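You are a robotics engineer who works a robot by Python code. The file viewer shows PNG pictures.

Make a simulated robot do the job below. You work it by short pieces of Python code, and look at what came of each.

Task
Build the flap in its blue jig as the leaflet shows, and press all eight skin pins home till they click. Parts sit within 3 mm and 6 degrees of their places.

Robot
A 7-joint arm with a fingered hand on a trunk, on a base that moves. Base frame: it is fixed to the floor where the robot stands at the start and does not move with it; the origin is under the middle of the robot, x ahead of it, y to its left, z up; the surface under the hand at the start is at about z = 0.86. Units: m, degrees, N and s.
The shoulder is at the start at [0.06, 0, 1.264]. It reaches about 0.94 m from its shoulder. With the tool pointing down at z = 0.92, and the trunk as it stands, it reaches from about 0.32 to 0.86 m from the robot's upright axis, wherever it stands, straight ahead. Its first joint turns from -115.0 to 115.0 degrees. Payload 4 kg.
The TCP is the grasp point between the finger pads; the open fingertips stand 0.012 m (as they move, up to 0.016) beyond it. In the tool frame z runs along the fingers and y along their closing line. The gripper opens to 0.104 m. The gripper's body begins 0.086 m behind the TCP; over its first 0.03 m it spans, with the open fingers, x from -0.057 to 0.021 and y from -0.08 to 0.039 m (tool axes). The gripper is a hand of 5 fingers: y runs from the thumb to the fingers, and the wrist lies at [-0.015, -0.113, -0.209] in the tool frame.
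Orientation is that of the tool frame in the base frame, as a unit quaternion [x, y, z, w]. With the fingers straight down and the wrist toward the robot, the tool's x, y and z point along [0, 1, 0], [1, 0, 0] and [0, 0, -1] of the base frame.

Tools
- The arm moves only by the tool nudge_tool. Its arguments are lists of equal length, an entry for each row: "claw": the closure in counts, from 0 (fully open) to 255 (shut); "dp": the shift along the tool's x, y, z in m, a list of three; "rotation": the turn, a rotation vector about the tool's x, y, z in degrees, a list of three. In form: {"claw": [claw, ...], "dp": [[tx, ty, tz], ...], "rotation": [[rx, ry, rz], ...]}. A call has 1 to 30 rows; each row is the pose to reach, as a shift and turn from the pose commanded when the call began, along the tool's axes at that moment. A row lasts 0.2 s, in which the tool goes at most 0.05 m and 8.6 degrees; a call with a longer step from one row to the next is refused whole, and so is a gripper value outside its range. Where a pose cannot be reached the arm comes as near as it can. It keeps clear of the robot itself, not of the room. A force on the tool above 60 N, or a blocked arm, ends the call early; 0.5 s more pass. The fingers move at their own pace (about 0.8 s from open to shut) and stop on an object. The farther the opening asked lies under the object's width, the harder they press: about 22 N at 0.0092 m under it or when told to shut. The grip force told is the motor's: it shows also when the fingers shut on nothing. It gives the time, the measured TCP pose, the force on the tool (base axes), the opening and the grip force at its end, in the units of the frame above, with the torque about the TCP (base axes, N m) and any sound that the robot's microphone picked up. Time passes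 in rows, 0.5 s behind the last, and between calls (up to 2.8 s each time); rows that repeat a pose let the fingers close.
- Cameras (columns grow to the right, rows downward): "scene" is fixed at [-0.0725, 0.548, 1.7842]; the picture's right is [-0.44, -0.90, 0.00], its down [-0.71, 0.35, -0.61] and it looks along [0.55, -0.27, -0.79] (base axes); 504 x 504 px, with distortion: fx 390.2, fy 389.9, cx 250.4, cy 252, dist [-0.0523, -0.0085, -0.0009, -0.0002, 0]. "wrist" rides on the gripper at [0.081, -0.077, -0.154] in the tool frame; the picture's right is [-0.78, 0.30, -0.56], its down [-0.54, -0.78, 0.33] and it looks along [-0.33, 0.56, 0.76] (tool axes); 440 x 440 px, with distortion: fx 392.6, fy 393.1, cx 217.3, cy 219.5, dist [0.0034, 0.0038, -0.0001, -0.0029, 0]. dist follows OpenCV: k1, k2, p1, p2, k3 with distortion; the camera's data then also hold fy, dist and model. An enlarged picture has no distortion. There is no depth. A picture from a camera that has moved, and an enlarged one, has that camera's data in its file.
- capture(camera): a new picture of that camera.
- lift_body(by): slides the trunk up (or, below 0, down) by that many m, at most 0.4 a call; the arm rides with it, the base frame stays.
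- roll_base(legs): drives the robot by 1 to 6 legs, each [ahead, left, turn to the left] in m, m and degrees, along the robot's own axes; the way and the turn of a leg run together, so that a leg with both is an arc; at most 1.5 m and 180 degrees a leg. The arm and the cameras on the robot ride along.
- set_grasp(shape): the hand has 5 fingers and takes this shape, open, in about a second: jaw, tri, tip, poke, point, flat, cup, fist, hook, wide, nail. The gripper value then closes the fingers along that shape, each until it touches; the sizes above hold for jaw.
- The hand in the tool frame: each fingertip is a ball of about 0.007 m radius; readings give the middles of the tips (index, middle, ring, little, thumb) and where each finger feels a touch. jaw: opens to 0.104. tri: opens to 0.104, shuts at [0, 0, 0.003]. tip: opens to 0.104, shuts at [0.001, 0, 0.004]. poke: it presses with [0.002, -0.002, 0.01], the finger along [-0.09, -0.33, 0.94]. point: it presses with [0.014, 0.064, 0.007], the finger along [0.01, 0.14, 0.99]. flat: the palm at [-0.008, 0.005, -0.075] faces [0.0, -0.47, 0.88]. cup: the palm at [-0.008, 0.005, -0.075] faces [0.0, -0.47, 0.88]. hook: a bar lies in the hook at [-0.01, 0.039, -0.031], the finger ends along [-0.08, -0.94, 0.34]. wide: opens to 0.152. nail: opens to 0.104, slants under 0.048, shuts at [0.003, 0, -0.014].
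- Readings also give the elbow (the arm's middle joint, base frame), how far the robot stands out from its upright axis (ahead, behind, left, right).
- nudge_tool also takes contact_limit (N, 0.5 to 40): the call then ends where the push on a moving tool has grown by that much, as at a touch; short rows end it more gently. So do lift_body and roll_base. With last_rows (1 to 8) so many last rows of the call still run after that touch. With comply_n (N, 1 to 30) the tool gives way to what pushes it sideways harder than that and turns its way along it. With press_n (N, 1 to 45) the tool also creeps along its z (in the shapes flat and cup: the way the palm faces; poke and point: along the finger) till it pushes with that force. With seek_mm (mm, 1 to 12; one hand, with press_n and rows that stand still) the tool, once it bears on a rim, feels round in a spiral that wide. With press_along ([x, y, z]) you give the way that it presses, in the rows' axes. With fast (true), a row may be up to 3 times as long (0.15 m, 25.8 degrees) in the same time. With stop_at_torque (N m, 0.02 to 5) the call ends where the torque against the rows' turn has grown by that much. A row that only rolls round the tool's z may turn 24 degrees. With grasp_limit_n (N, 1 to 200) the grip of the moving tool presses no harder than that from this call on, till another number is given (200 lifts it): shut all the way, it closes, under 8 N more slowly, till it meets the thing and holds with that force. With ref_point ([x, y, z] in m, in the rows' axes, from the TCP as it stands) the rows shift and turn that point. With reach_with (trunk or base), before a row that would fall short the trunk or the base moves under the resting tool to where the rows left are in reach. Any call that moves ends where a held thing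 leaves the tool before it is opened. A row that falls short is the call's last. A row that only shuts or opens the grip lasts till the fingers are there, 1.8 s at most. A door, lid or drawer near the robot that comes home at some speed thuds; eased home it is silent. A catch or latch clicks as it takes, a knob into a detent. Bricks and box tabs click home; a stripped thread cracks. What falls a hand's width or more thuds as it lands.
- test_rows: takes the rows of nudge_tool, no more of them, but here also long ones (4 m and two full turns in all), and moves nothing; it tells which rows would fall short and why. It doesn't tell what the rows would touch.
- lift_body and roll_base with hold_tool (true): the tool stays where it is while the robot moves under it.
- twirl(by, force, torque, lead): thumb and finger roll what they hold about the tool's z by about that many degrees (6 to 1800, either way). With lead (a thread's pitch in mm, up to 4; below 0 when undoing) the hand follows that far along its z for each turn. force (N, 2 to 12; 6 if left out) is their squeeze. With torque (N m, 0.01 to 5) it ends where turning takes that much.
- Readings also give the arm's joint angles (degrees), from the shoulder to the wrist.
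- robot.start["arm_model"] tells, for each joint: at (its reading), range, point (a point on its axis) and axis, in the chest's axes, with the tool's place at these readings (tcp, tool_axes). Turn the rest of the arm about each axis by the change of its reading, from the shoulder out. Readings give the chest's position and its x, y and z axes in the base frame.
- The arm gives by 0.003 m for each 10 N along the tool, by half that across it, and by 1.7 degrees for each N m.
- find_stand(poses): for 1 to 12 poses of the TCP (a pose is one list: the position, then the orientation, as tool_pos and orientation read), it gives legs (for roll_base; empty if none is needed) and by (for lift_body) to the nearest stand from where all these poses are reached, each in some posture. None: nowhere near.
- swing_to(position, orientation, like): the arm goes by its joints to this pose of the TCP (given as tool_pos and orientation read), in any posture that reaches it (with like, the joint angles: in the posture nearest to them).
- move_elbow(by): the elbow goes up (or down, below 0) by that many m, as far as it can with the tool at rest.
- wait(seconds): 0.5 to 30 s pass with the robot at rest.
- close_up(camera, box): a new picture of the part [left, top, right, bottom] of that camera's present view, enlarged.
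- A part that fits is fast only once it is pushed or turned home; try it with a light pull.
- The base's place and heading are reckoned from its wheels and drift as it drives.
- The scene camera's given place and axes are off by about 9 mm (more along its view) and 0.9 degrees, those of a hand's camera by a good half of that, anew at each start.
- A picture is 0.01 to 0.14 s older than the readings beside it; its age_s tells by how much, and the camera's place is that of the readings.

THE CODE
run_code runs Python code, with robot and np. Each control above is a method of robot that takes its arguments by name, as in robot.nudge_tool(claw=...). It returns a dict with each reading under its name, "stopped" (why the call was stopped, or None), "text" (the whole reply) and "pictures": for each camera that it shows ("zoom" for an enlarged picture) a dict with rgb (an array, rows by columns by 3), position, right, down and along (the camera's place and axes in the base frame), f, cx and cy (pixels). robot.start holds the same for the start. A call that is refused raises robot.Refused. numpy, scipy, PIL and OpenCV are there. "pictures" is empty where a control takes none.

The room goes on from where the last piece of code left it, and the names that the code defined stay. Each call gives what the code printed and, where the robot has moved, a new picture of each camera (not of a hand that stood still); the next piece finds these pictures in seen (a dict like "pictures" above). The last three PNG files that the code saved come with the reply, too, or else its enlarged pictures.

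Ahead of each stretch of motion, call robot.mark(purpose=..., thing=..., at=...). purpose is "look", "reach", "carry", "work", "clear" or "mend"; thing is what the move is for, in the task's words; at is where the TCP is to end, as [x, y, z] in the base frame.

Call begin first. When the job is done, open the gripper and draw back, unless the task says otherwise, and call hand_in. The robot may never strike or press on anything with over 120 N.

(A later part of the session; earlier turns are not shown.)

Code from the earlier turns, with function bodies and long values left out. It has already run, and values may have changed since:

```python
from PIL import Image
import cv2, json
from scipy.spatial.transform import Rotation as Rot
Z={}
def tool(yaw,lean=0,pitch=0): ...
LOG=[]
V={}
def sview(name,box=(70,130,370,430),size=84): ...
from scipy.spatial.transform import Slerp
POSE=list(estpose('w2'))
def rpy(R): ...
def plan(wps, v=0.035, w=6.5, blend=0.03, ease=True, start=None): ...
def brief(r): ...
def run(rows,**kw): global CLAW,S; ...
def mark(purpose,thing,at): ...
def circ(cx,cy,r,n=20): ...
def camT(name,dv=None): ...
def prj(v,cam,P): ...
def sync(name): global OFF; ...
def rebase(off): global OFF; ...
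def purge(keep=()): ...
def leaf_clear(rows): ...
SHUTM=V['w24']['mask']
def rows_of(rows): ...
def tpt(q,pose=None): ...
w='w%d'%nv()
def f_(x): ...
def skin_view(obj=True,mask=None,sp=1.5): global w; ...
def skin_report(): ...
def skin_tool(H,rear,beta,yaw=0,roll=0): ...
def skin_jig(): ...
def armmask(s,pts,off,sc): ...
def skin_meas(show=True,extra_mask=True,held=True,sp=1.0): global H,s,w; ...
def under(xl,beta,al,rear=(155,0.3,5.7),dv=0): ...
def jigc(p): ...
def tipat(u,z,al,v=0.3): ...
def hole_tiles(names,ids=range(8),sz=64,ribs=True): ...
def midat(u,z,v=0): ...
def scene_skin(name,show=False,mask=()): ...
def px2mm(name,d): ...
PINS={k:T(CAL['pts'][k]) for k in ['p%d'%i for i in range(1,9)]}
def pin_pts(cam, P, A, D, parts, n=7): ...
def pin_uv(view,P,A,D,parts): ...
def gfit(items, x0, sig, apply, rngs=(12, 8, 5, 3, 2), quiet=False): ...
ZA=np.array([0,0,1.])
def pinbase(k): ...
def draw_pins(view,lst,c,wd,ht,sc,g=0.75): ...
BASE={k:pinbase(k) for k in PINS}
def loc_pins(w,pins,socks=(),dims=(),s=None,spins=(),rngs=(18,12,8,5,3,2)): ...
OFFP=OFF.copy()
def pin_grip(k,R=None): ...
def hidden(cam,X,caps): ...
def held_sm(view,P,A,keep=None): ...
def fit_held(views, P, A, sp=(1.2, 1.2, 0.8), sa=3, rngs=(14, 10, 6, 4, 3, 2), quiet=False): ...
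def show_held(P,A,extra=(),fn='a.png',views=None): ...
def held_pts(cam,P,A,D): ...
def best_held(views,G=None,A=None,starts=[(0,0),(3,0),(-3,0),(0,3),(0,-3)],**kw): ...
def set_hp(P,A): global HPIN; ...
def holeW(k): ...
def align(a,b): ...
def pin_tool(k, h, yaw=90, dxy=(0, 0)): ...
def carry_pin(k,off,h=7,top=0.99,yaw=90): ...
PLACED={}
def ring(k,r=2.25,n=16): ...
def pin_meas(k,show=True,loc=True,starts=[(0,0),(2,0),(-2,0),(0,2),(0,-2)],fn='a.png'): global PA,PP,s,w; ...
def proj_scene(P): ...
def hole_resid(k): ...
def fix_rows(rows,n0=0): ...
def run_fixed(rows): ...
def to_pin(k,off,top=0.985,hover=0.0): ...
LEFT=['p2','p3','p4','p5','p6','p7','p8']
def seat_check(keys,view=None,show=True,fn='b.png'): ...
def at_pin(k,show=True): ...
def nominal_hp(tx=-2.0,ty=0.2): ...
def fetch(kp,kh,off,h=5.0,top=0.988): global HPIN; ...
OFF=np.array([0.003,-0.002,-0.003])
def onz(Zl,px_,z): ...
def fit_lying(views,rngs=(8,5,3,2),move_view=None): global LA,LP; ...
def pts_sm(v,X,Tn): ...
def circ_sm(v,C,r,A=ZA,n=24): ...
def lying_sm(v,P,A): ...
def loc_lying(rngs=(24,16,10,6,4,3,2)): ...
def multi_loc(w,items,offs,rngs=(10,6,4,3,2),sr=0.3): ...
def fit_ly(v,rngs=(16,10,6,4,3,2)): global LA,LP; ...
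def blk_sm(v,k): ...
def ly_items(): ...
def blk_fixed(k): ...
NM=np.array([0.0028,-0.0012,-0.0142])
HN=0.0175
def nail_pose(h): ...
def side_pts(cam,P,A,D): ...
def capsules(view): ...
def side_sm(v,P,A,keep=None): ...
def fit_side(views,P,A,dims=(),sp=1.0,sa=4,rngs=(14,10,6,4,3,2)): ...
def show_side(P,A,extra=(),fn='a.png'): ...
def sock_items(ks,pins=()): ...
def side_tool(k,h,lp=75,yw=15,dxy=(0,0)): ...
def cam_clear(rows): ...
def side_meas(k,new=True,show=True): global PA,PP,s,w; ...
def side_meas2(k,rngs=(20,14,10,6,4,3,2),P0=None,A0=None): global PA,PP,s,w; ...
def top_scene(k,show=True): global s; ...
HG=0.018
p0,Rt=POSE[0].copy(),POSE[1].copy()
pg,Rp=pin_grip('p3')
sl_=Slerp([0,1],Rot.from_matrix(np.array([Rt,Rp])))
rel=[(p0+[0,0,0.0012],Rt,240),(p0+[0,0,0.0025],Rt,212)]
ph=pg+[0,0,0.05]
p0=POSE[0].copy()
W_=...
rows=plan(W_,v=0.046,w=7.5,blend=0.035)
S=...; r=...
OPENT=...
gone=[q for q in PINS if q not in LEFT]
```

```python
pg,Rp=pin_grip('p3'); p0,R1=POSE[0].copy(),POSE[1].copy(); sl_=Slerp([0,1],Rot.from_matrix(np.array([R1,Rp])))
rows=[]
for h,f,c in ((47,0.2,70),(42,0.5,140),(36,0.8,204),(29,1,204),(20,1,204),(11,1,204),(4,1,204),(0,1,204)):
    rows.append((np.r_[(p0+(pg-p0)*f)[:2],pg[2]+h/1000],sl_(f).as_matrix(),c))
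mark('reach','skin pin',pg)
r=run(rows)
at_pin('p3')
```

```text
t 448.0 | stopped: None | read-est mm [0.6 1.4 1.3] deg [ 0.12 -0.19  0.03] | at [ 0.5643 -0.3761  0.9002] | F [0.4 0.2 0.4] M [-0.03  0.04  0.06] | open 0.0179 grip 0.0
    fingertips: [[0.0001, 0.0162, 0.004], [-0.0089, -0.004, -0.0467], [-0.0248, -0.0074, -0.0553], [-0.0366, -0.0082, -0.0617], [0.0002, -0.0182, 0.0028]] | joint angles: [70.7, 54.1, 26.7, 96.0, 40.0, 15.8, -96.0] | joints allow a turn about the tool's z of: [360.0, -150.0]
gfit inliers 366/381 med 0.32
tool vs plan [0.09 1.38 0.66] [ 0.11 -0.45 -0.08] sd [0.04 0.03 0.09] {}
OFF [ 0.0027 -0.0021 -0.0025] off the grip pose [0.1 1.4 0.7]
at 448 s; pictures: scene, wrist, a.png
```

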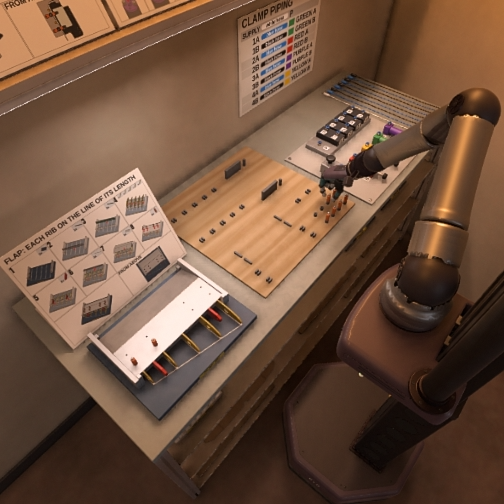

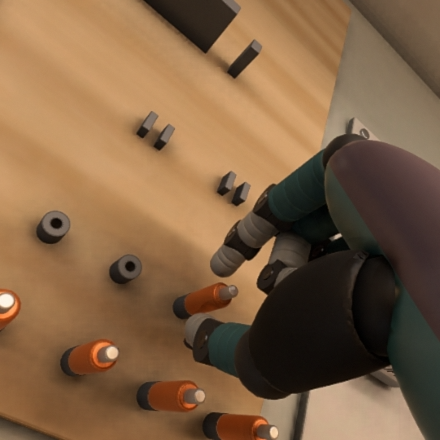

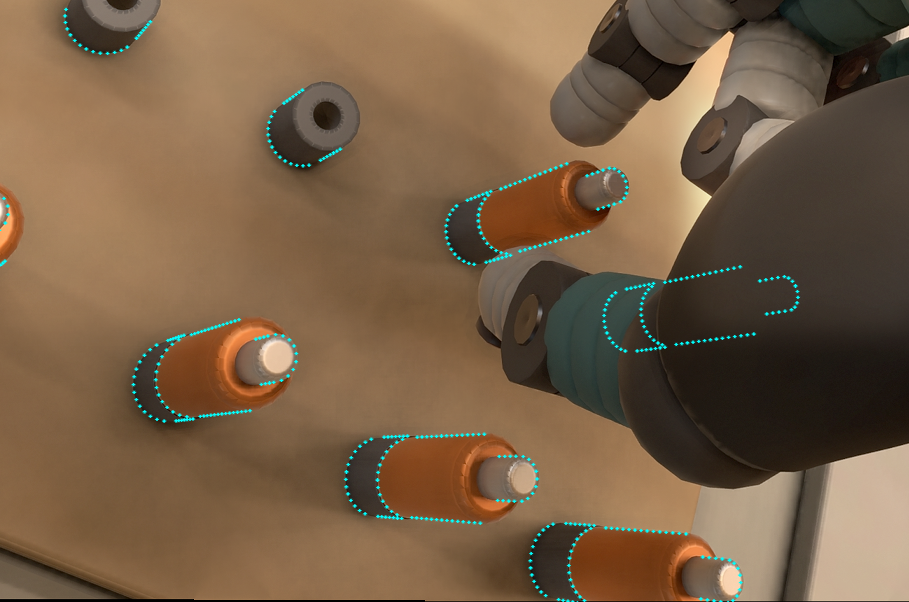

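```python
def show_tips(fn='a.png',c=None,pins=()):
    im=draw_pins(w,[(P,A,'bpu') for P,A in pins],POSE[0] if c is None else c,480,480,2); off=Z['last']['off']; cam=camT(w)
    for i in (0,4):
        X=tpt(S['fingertips'][i]); uv,d=prj(V[w],cam,X[None]); rr=V[w]['f']*0.007/d[0]
        for p in circ(uv[0,0],uv[0,1],rr)*2+off: cv2.circle(im,tuple(np.round(p*16).astype(int).tolist()),40,(255,0,255),-1,cv2.LINE_AA,4)
        cv2.circle(im,tuple(np.round((uv[0]*2+off)*16).astype(int).tolist()),int(rr*2*16),(255,255,0),1,cv2.LINE_AA,4)
    Image.fromarray(im).save(fn)
show_tips(pins=[(BASE['p3'],ZA)])
```

```text
at 448 s; pictures: a.png
```

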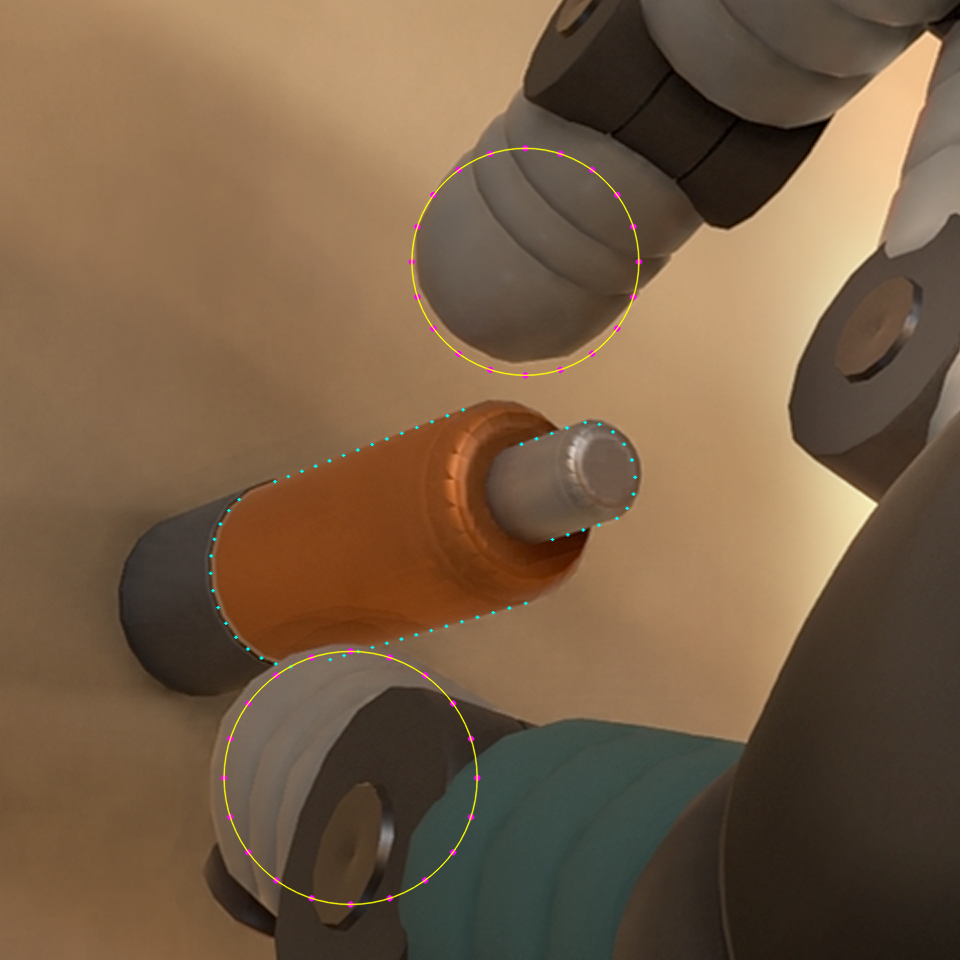

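```python
pg,Rp=pin_grip('p3')
r=run([(pg,Rp,204),(pg,Rp,255)],grasp_limit_n=6)
def grip_view(k):
    skin_view(); gone=[q for q in PINS if q not in LEFT]
    loc_pins(w,[q for q in LEFT if q!=k],socks=gone+[k],rngs=(16,10,6,4,3,2)); sync(w); print('off the grip pose',((POSE[0]-pin_grip(k)[0])*1000).round(1))
    show_tips(pins=[(BASE[k],ZA)]); purge([w])
grip_view('p3')
```

```text
t 449.3 | stopped: None | read-est mm [ 0.2 -1.5  0.4] deg [-0.22  0.13 -0.03] | at [ 0.5643 -0.3761  0.9002] | F [-0.  -0.8  0.2] M [-0.02  0.04 -0.02] | open 0.0075 grip 6.4
    fingertips: [[0.001, 0.0107, 0.0034], [-0.0094, -0.0028, -0.0515], [-0.0254, -0.007, -0.0588], [-0.0356, -0.0059, -0.0652], [-0.0003, -0.011, 0.0034]] | touch: [[-0.0001, 0.0062, 0.0033], -, -, -, [0.0003, -0.0051, 0.0033]] | joint angles: [70.0, 54.1, 25.8, 95.6, 39.7, 15.9, -95.4] | joints allow a turn about the tool's z of: [360.0, -150.0]
gfit inliers 311/323 med 0.29
tool vs plan [ 0.61 -0.59 -0.64] [-0.16 -0.04 -0.08] sd [0.04 0.03 0.1 ] {}
off the grip pose [ 0.6 -0.6 -0.6]
at 449 s; pictures: scene, wrist, a.png
```

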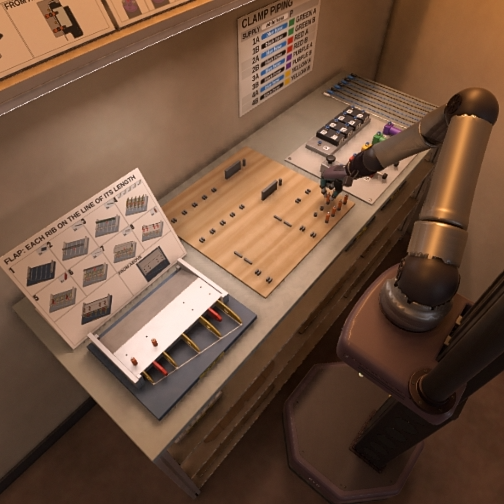

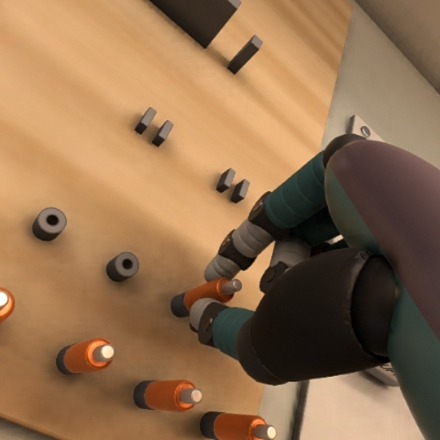

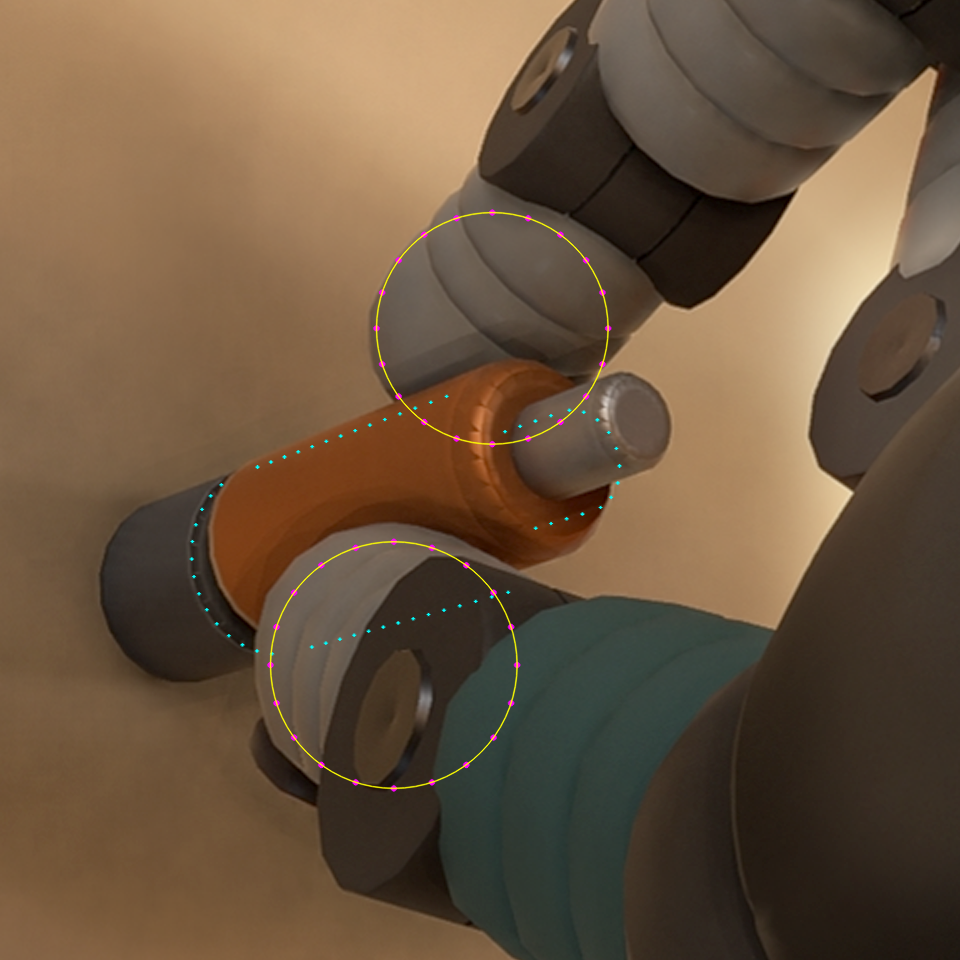

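```python
V[w]['mask']=[]
PP,PA=best_held([w],tpt([0.0005,0,0.003]),ZA,starts=[(0,0),(0,4),(3,4),(-3,4)],sp=(0.8,0.8,0.8),sa=3)
show_held(PP,PA,views=(w,)); print((PP-BASE['p3'])*1000,np.degrees(PA[:2]))
```

```text
(0, 0) [0.79] grip pt [0.16 0.24 2.38] tilt [-1.3  2.6] tip [ 0.79 -1.01 30.34]
(0, 4) [0.84] grip pt [-0.01  0.42  2.24] tilt [-3.5  4.8] tip [ 1.72 -1.93 30.09]
(3, 4) [0.82] grip pt [0.09 0.31 2.3 ] tilt [-4.4  5.7] tip [ 2.22 -2.47 30.08]
(-3, 4) [0.78] grip pt [0.36 0.03 2.81] tilt [0.2 1.1] tip [ 0.25 -0.5  30.8 ]
[ 0.8418 -0.1463  0.7167] [ 4.7578 -3.3841]
at 449 s; pictures: a.png
```

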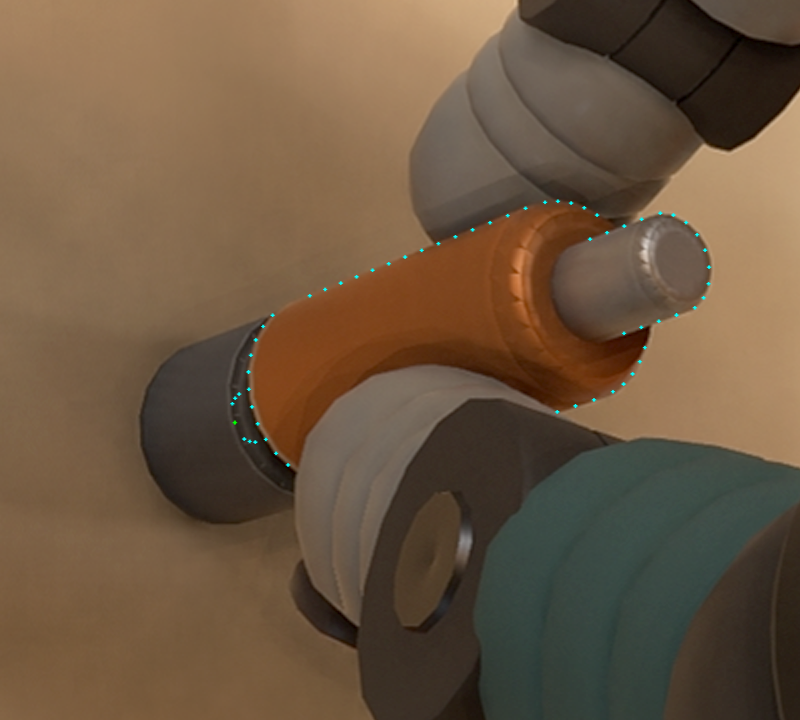

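```python
def hp_tip(tx=0,ty=0,g=(0.0002,0.0002,0.003)):
    A=np.array([np.radians(tx),np.radians(ty),-1.]); A/=np.linalg.norm(A); return (np.array(g)-A*HG,A)
def carry2(kp,kh,off,hp,h=6.0,top=0.992):
    global HPIN
    LEFT.remove(kp); HPIN=hp; Rp=POSE[1].copy()
    rebase(off); p0=POSE[0].copy(); ph,Rh=pin_tool(kh,h); sl_=Slerp([0,1],Rot.from_matrix(np.array([Rp,Rh])))
    mark('carry','skin pin',ph)
    d=ph-p0; d[2]=0; d/=np.linalg.norm(d)
    rows=[(p0+[0,0,z/1000],Rp,255) for z in (3,9,19)]
    rows+=plan([(p0+[0,0,0.056],Rp,255,0.020),(np.r_[(p0+d*0.05)[:2],0.977],sl_(0.04).as_matrix(),255,0.033),(np.r_[(ph-d*0.04)[:2],top],sl_(0.98).as_matrix(),255),(np.r_[ph[:2],ph[2]+0.016],Rh,255,0.028),(ph,Rh,255,0.010)],v=0.045,w=7,blend=0.03,start=rows[-1])
    print(len(rows),[(round(float(np.linalg.norm((x[0]-p0)[:2])*1000)),round(float(x[0][2]*1000))) for x in rows[:8]],[(round(float(np.linalg.norm((x[0]-ph)[:2])*1000)),round(float(x[0][2]*1000))) for x in rows[-7:]])
    # the carried pin's tip against the pins already set
    cl=9
    for a,b in zip(rows[:-1],rows[1:]):
        for f in np.linspace(0,1,6):
            q=a[0]*(1-f)+b[0]*f
            for Pq in PLACED.values():
                cl=min(cl,max(np.linalg.norm((q-Pq)[:2])-0.012,q[2]-0.031-(Pq[2]+0.034)))
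    print('clear of set pins',round(cl,3))
    if cl<0.012 or len(rows)>30:
        LEFT.append(kp); raise Exception('path')
    return run_fixed(rows)
r=carry2('p3',7,np.array([-0.0045,0.0008,-0.0012]),hp_tip(-2,2,(0.0001,0.0003,0.0026)))
```

```text
27 [(0, 904), (0, 910), (0, 920), (0, 930), (0, 950), (20, 965), (52, 976), (96, 978)] [(127, 990), (82, 991), (39, 990), (14, 978), (0, 966), (0, 958), (0, 954)]
clear of set pins 0.016
landing error removed mm [-1.5 -0.8 -2. ]
t 452.0 | stopped: stopped in row 12: the held thing left the tool; the commanded pose is now the measured one | read-est mm [0. 0. 0.] deg [0. 0. 0.] | at [ 0.5721 -0.2186  0.9789] | F [ 0.7 -0.2  0.1] M [ 0.02 -0.02  0.  ] | open 0.0 grip 5.7
    fingertips: [[0.0017, 0.006, 0.0048], [-0.0083, -0.003, -0.0468], [-0.0247, -0.0074, -0.0553], [-0.0352, -0.0078, -0.0618], [0.0009, -0.0057, 0.0026]] | joint angles: [64.0, 37.7, 33.3, 111.7, 39.4, 17.2, -92.9] | joints allow a turn about the tool's z of: [360.0, -170.0] | stopped in row 12: the held thing left the tool; the commanded pose is now the measured one
at 452 s; pictures: scene, wrist
```

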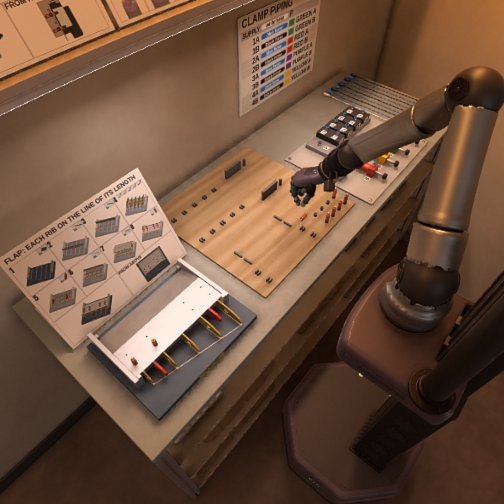

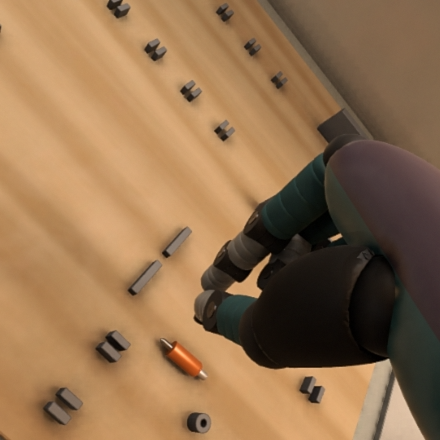

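```python
import types
fs=[(k,v) for k,v in globals().items() if isinstance(v,types.FunctionType) and v.__module__ in (None,'__main__',globals().get('__name__'))]
print([k for k,v in fs][-45:])
for i in (180,181,182,183,184,185,186):
    L=LOG[i]; print(i,L['target'][0].round(4),np.round(Rot.from_matrix(L['target'][1]@tool(0).T).as_euler('ZYX',degrees=True),1),L['target'][2],L['S']['joint angles'] if 'joint angles' in L['S'] else L['S'].get('joint_angles'),L['S']['fingertips'][0],L['S']['fingertips'][4])
skin_view(mask=SHUTM)
Image.fromarray(V[w]['rgb']).resize((1100,1100),Image.LANCZOS).save('a.png')
sview('sr',(270,180,350,260),size=84); Image.fromarray(V['sr']['rgb']).resize((900,900),Image.LANCZOS).save('b.png')
```

```text
['show_held', 'best_held', 'set_hp', 'holeW', 'align', 'pin_tool', 'carry_pin', 'ring', 'pin_meas', 'proj_scene', 'hole_resid', 'fix_rows', 'run_fixed', 'to_pin', 'seat_check', 'at_pin', 'nominal_hp', 'fetch', 'onz', 'fit_lying', 'pts_sm', 'circ_sm', 'lying_sm', 'loc_lying', 'multi_loc', 'ly_items', 'mm', 'fit_ly', 'blk_sm', 'blk_fixed', 'nail_pose', 'side_pts', 'side_sm', 'fit_side', 'show_side', 'sock_items', 'side_tool', 'cam_clear', 'side_meas', 'side_meas2', 'top_scene', 'show_tips', 'grip_view', 'hp_tip', 'carry2']
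180 [ 0.5935 -0.2564  0.8778] [89.8 -0.1 30.2] 221 [41.6, 84.7, 32.0, 38.0, -10.4, 102.5, -103.8] [0.0012, 0.0137, 0.0038] [0.0001, -0.015, 0.003]
181 [ 0.596 -0.255  0.925] [90.  0.  0.] 221 [59.5, 66.1, 41.4, 71.5, -7.3, 72.3, -119.2] [0.0012, 0.0137, 0.0038] [0.0001, -0.015, 0.003]
182 [ 0.5976 -0.2578  0.8641] [95.4  0.   0. ] 208 [56.7, 74.0, 39.3, 66.6, -11.0, 72.0, -124.9] [0.0033, 0.0167, -0.0132] [0.0018, -0.017, -0.0148]
183 [ 0.5976 -0.2586  0.8641] [95.4  0.   0. ] 208 [56.6, 74.4, 39.2, 66.2, -11.0, 72.0, -125.0] [0.0033, 0.0167, -0.0132] [0.0018, -0.017, -0.0148]
184 [ 0.5985 -0.2582  0.8623] [95.6  0.1  0.1] 255 [56.5, 74.6, 39.1, 66.0, -11.1, 71.9, -125.1] [0.0032, 0.0094, -0.015] [0.0032, -0.0117, -0.0152]
185 [ 0.5975 -0.259   0.8902] [95.6  0.1  0. ] 255 [57.2, 71.3, 40.0, 67.7, -10.2, 73.4, -124.1] [0.0044, 0.0089, -0.0127] [0.0024, -0.0129, -0.0155]
186 [0.6135 0.3667 0.9566] [ 74.5  -2.1 -75. ] 255 [-16.1, 77.0, 48.2, 103.2, 12.4, -81.9, -126.8] [0.0043, 0.0087, -0.0143] [0.0033, -0.013, -0.016]
at 452 s; pictures: a.png, b.png
```

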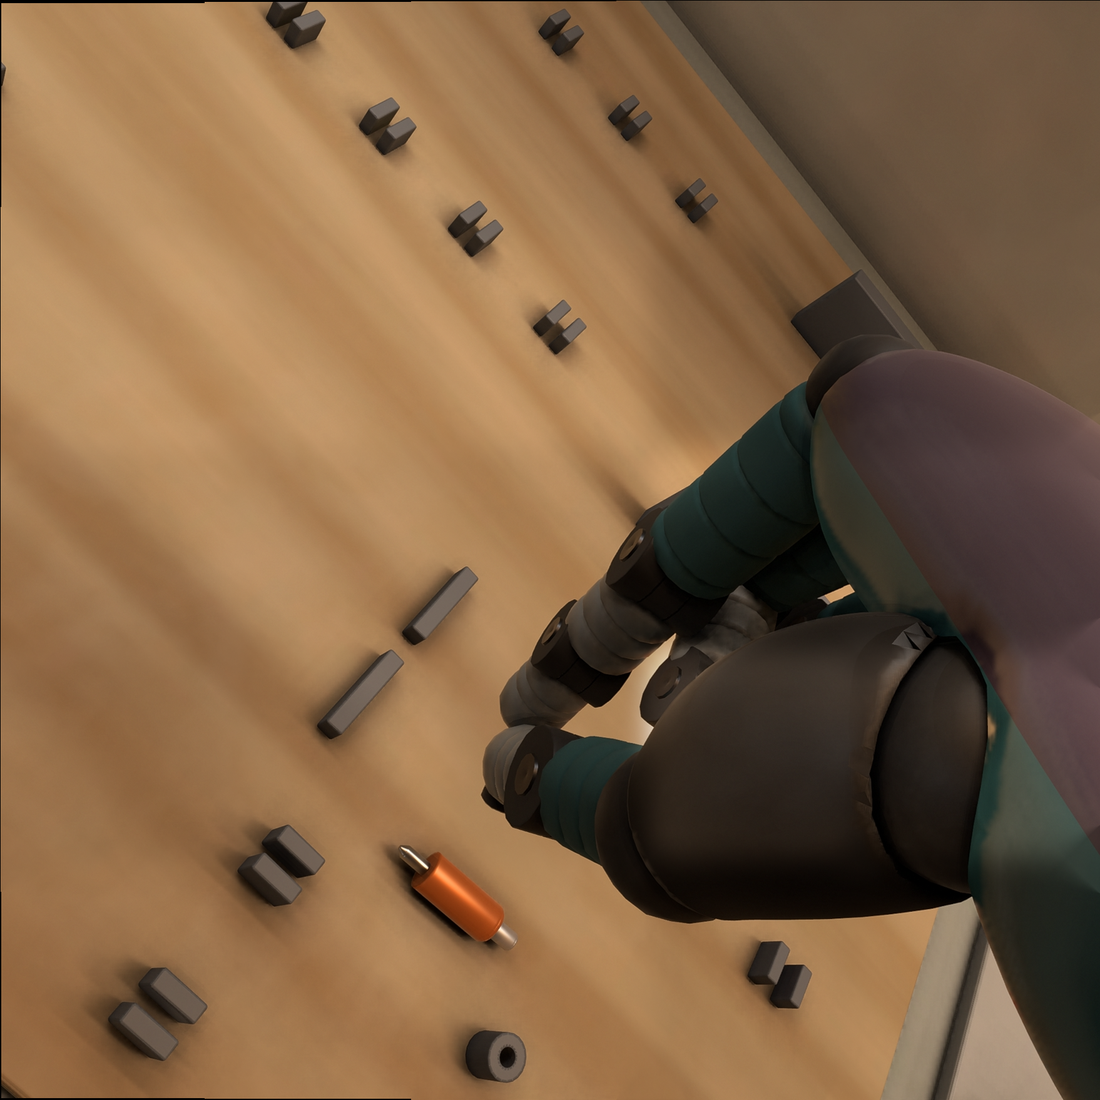

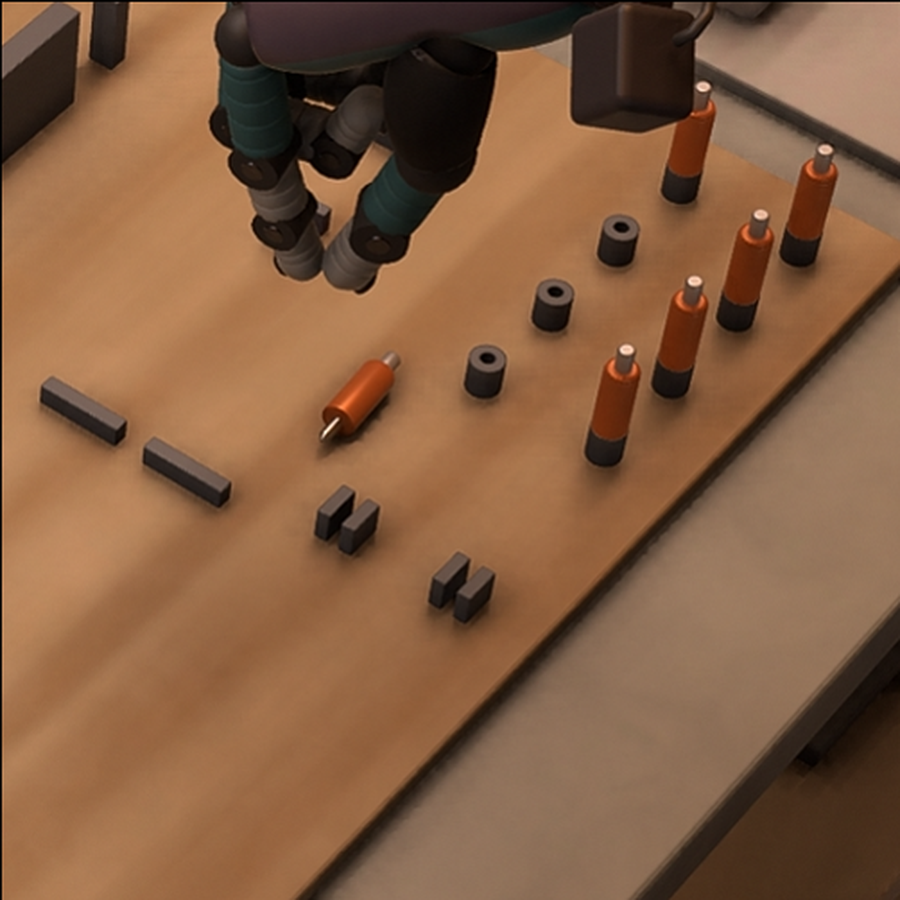

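```python
print(NM)
V['sr']['mask']=[]
Zs=V['sr']; sc_=Zs['rgb'].shape[0]/900
Image.fromarray(draw_pins('sr',[(BASE[q],ZA,'bpus' if q in LEFT else 's') for q in PINS],BASE['p1'],400,400,2)).save('b.png'); off=Z['last']['off']
# first guess from the picture: solve for the body's ends on the plane of its axis
from scipy.optimize import least_squares
def unproj(v,uv,z): return np.r_[least_squares(lambda x:prj(V[v],camT(v),np.array([[x[0],x[1],z]]))[0][0]-uv,[0.58,-0.26]).x,z]
a=unproj('sr',np.array([322,441])*sc_,0.8724); b=unproj('sr',np.array([394,357])*sc_,0.8724); print(a,b,np.linalg.norm(a-b))
LA=(b-a)/np.linalg.norm(b-a); LP=a+LA*0.010
fit_ly(['sr'],rngs=(10,6,4,3,2))
multi_loc(w,lambda:[(w,lying_sm(w,LP,LA))]+sock_items(['p1']),[(0,0,0),(2,0,0),(-2,0,0),(0,2,0),(0,-2,0),(4,-3,0),(6,-3,-2)],rngs=(24,16,10,6,4,3,2))
fit_ly(['sr',w],rngs=(6,4,3,2))
multi_loc(w,lambda:[(w,lying_sm(w,LP,LA))]+sock_items(['p1']),[(0,0,0)],rngs=(6,4,3,2)); sync(w); print(OFF)
im=draw_pins(w,[(LP,LA,'btu'),(BASE['p1'],ZA,'s')],LP,700,600,1.6); Image.fromarray(im).save('a.png')
Image.fromarray(draw_pins('sr',[(BASE[q],ZA,'bpus' if q in LEFT else 's') for q in PINS]+[(LP,LA,'btu')],BASE['p1'],330,300,3)).save('b.png')
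```

```text
[ 0.0028 -0.0012 -0.0142]
[ 0.5846 -0.2425  0.8724] [ 0.5882 -0.2865  0.8724] 0.04412193878761379
gfit inliers 56/56 med 0.16
lying pin [ 0.5858 -0.2523  0.8724] -85.1
score 0.36 tool vs plan [ 7.48 -1.83 -3.04] [ 0.08 -0.07 -0.01] sd [0.77 0.58 1.02]
gfit inliers 99/105 med 0.30
lying pin [ 0.5858 -0.252   0.8724] -85.4
score 0.81 tool vs plan [ 7.16 -0.67 -2.43] [ 0.14 -0.12 -0.13] sd [0.83 0.64 1.  ]
[ 0.003  -0.0002 -0.0034]
at 452 s; pictures: a.png, b.png
```

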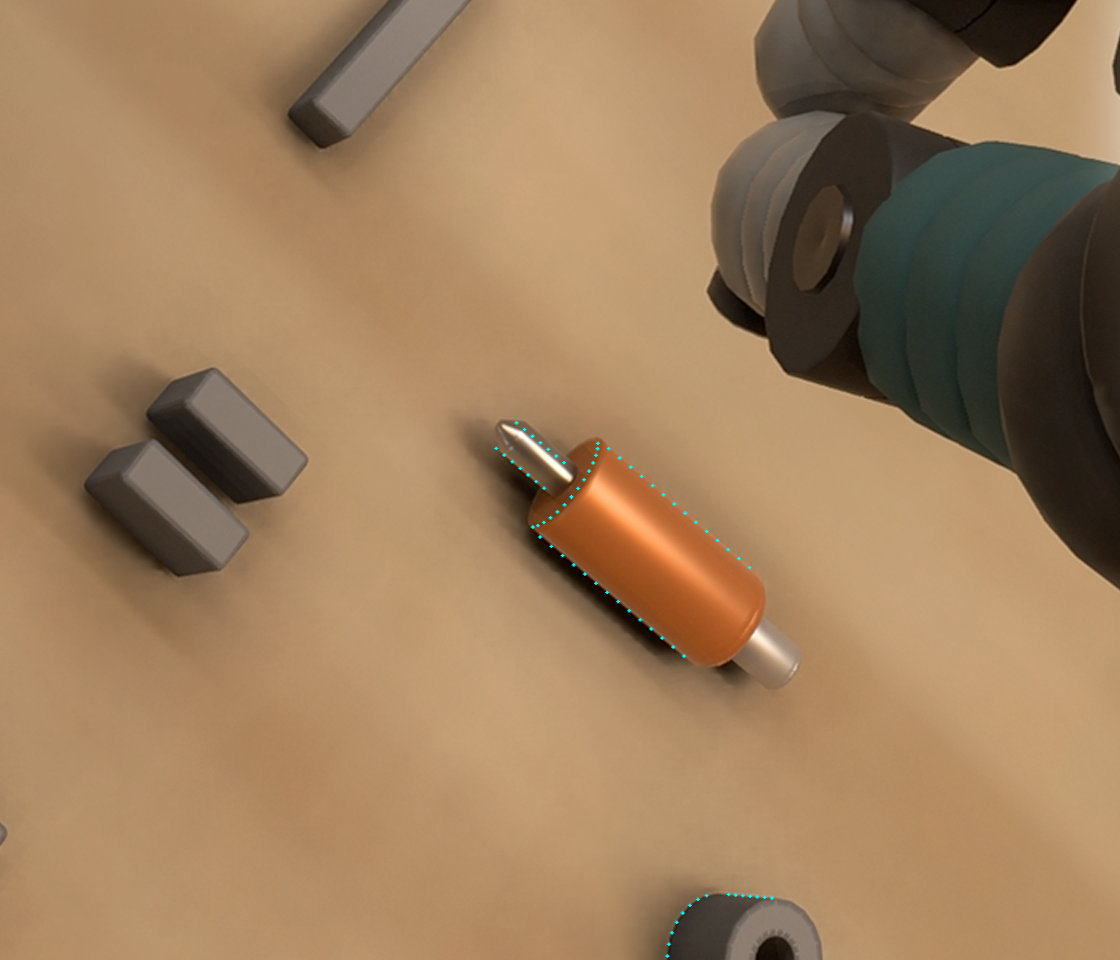

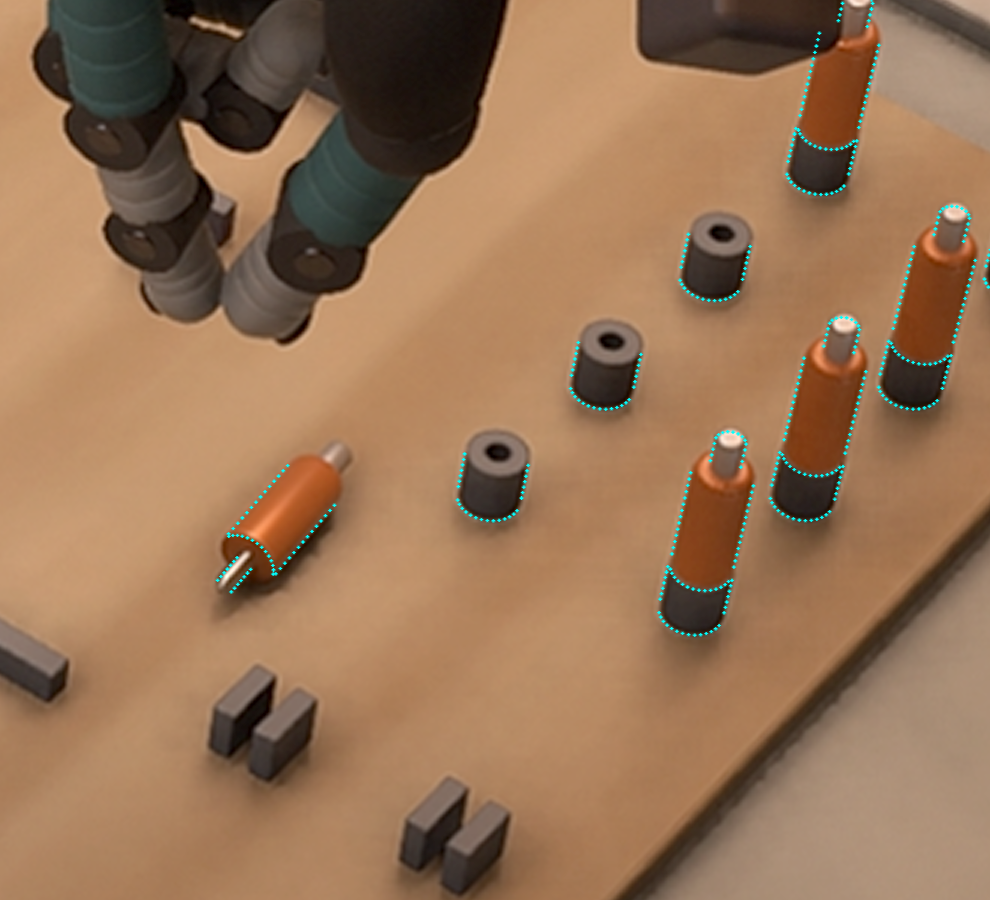

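```python
pn,Rn=nail_pose(0.004); print(pn)
mark('mend','skin pin',nail_pose(0)[0])
r=robot.set_grasp(shape='nail'); S=r; CLAW=0
rows=plan([(np.r_[pn[:2],0.925],Rn,208,0.022),(pn+[0,0,0.012],Rn,208,0.020),(pn,Rn,208,0.008)],v=0.022,w=5,blend=0.03)
print([(np.round((x[0]-pn)*1000).tolist(),x[2]) for x in rows])
r=run_fixed(rows)
NAILM=[[(1758,660),(1480,540),(1330,520),(1000,700),(880,900),(850,1080),(900,1140),(1010,1120),(1010,1180),(800,1230),(770,1480),(850,1600),(1100,1640),(1560,1500),(1700,1758),(1758,1758)]]
skin_view(mask=NAILM)
multi_loc(w,lambda:[(w,lying_sm(w,LP,LA))]+sock_items([],['p5']),[(0,0,0),(2,0,0),(-2,0,0),(0,2,0),(0,-2,0)],rngs=(20,14,10,6,4,3,2))
im=draw_pins(w,[(LP,LA,'btu'),(BASE['p1'],ZA,'s'),(BASE['p5'],ZA,'bpus')],(879,1100),1700,1300,0.7)
off=Z['last']['off']; cv2.polylines(im,[np.round(np.array(NAILM[0])*0.7+off).astype(np.int32)],True,(255,0,0),1); Image.fromarray(im).save('a.png')
```

```text
[ 0.5888 -0.2732  0.8641]
[([-8.0, 46.0, 105.0], 29), ([-5.0, 31.0, 91.0], 88), ([-3.0, 16.0, 76.0], 146), ([-1.0, 3.0, 61.0], 205), ([-0.0, 0.0, 43.0], 208), ([-0.0, 0.0, 23.0], 208), ([-0.0, 0.0, 9.0], 208), ([-0.0, 0.0, 3.0], 208), ([-0.0, 0.0, 0.0], 208)]
landing error removed mm [-0.1 -2.8 -0.4]
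t 455.4 | stopped: None | read-est mm [-0.4 -2.8 -0.2] deg [ 0.07 -0.09  0.44] | at [ 0.5889 -0.2704  0.8645] | F [-0.1  0.  -0.9] M [0. 0. 0.] | open 0.0188 grip 0.0
    fingertips: [[0.0029, 0.0161, -0.0138], [-0.0078, -0.0042, -0.047], [-0.0252, -0.0069, -0.0551], [-0.0371, -0.0075, -0.0623], [0.0027, -0.0179, -0.0149]] | joint angles: [69.3, 59.9, 36.5, 104.4, 37.1, 1.1, -97.3] | joints allow a turn about the tool's z of: [360.0, -170.0]
   lands read-est [-0.2 -0.   0.3]
score 0.62 tool vs plan [-1.11 -0.28  0.08] [ 0.02  0.   -0.03] sd [0.91 0.21 1.43]
at 455 s; pictures: scene, wrist, a.png
```

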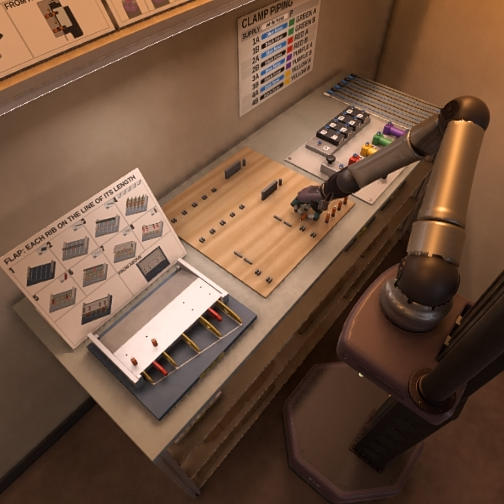

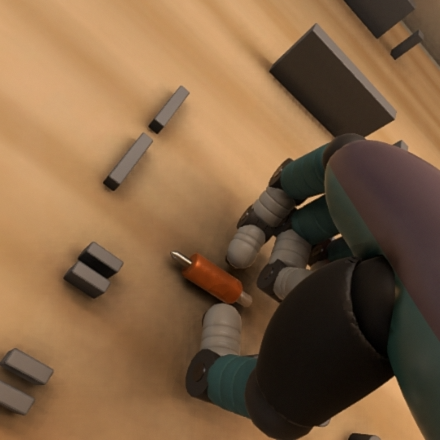

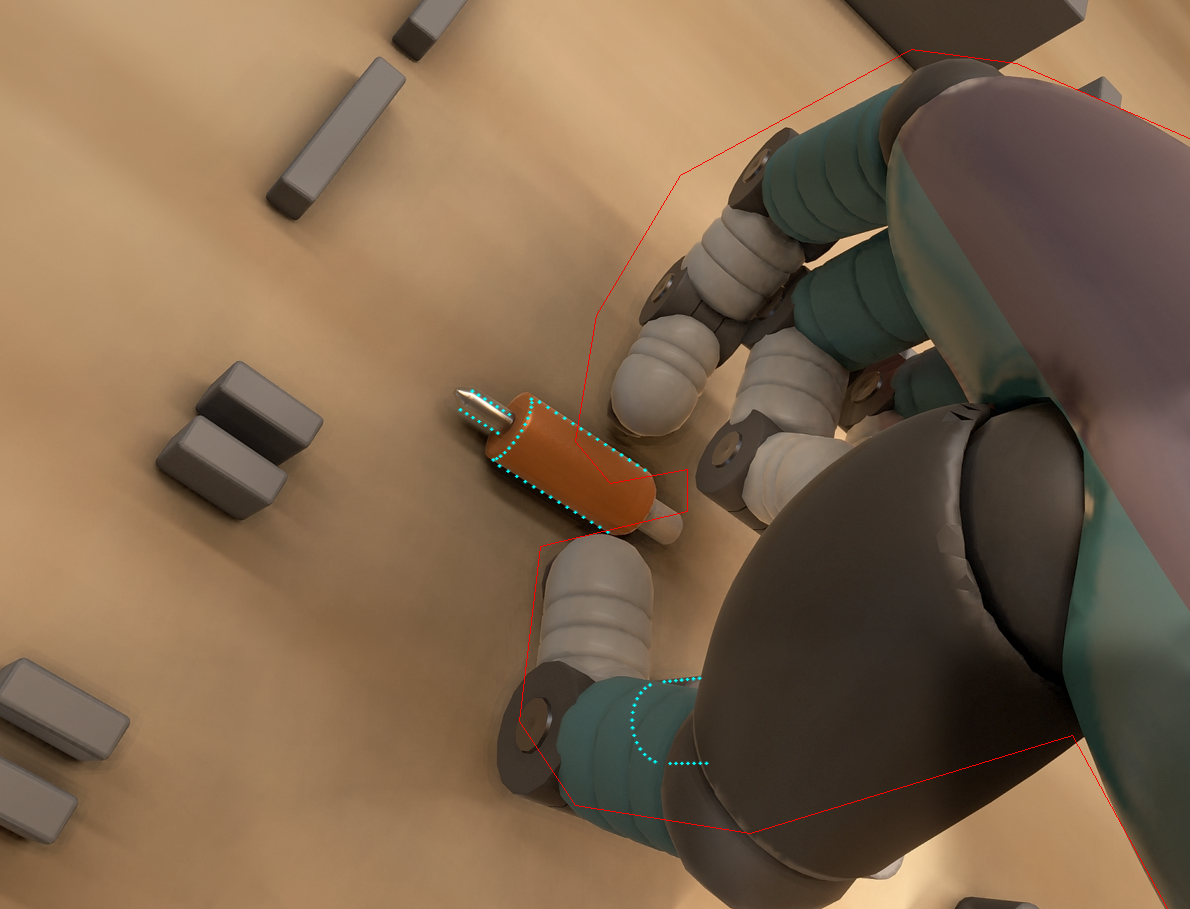

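```python
sync(w); pn,Rn=nail_pose(0.004); pt=np.r_[pn[:2],POSE[0][2]]
r=run([(pt,Rn,208)]*4,press_n=3)
pt=POSE[0].copy(); Rn=POSE[1].copy()
r=run([(pt,Rn,255)],press_n=3,grasp_limit_n=5)
```

```text
t 456.6 | stopped: None | read-est mm [0. 0. 0.] deg [0. 0. 0.] | at [ 0.5892 -0.2733  0.86  ] | F [ 0.5 -0.3 -0.8] M [0.02 0.01 0.  ] | open 0.0194 grip 0.1
    mean force: [0.07, -0.11, -0.59] | fingertips: [[0.0033, 0.0165, -0.0136], [-0.0084, -0.004, -0.0464], [-0.0252, -0.0069, -0.0551], [-0.0371, -0.0075, -0.0623], [0.0013, -0.0173, -0.0153]] | joint angles: [69.2, 60.7, 36.6, 104.1, 36.9, 0.6, -97.4] | joints allow a turn about the tool's z of: [360.0, -170.0]
t 458.4 | stopped: None | read-est mm [0. 0. 0.] deg [0. 0. 0.] | at [ 0.5901 -0.2732  0.8588] | F [0.1 0.6 3.3] M [0.   0.   0.02] | open 0.007 grip 4.9
    fingertips: [[0.0042, 0.009, -0.0139], [-0.0075, -0.003, -0.0563], [-0.0253, -0.0058, -0.063], [-0.0354, -0.0068, -0.0692], [0.0032, -0.0117, -0.0164]] | touch: [[0.0044, 0.0047, -0.0125], -, -, -, [0.003, -0.0069, -0.0141]] | joint angles: [69.2, 61.1, 36.7, 103.9, 36.7, 0.5, -97.4] | joints allow a turn about the tool's z of: [360.0, -170.0]
at 458 s; pictures: scene, wrist
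```

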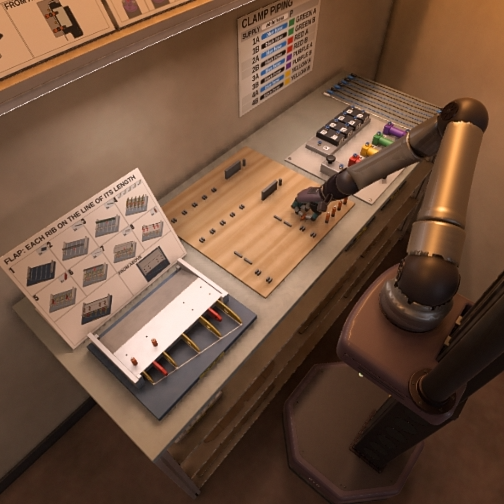

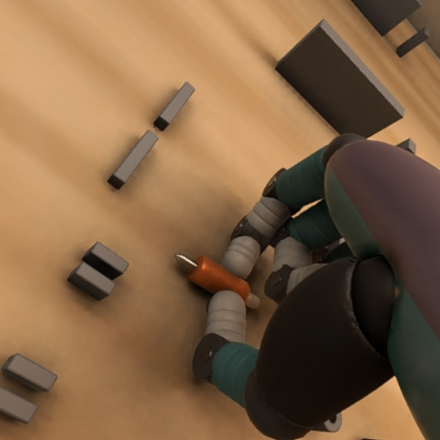

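```python
p0,Rn=POSE[0].copy(),POSE[1].copy()
mark('carry','skin pin',holeW(1)+[0.015,0,0.025])
r=run([(p0+[0,0,z/1000],Rn,255) for z in (5,13,21,29)])
skin_view(mask=[]); s='s'+w[1:]; sview(s,(280,185,340,245),size=60); V[s]['mask']=[]
A0=POSE[1]@np.array([-0.998,0.027,-0.052]); PP,PA=fit_side([w],tpt([0.0015,-0.0025,-0.0125])-A0*HN,A0,sp=1.2,sa=4,rngs=(30,20,14,10,6,4,3,2)); set_hp(PP,PA); show_side(PP,PA)
```

```text
t 459.9 | stopped: None | read-est mm [ 0.4 -0.2 -1.7] deg [0. 0. 0.] | at [ 0.5901 -0.2732  0.8878] | F [-0.3 -0.5 -1.2] M [-0.03  0.    0.02] | open 0.0064 grip 5.2
    fingertips: [[0.0042, 0.009, -0.0139], [-0.0091, -0.0021, -0.0571], [-0.0246, -0.0055, -0.0638], [-0.0365, -0.0062, -0.0686], [0.0026, -0.013, -0.0159]] | touch: [[0.0032, 0.0033, -0.0125], -, -, -, [0.0025, -0.0074, -0.0127]] | joint angles: [68.0, 55.6, 35.3, 105.3, 37.8, 3.5, -94.8] | joints allow a turn about the tool's z of: [360.0, -170.0]
gfit inliers 58/68 med 0.52
grip pt [  3.17  -1.84 -12.09] axis [-0.997  0.01  -0.073] tip [ 30.59  -2.11 -10.08] sd [0.33 0.26 0.57] [0.6 1.3] {}
at 460 s; pictures: scene, wrist, a.png
```

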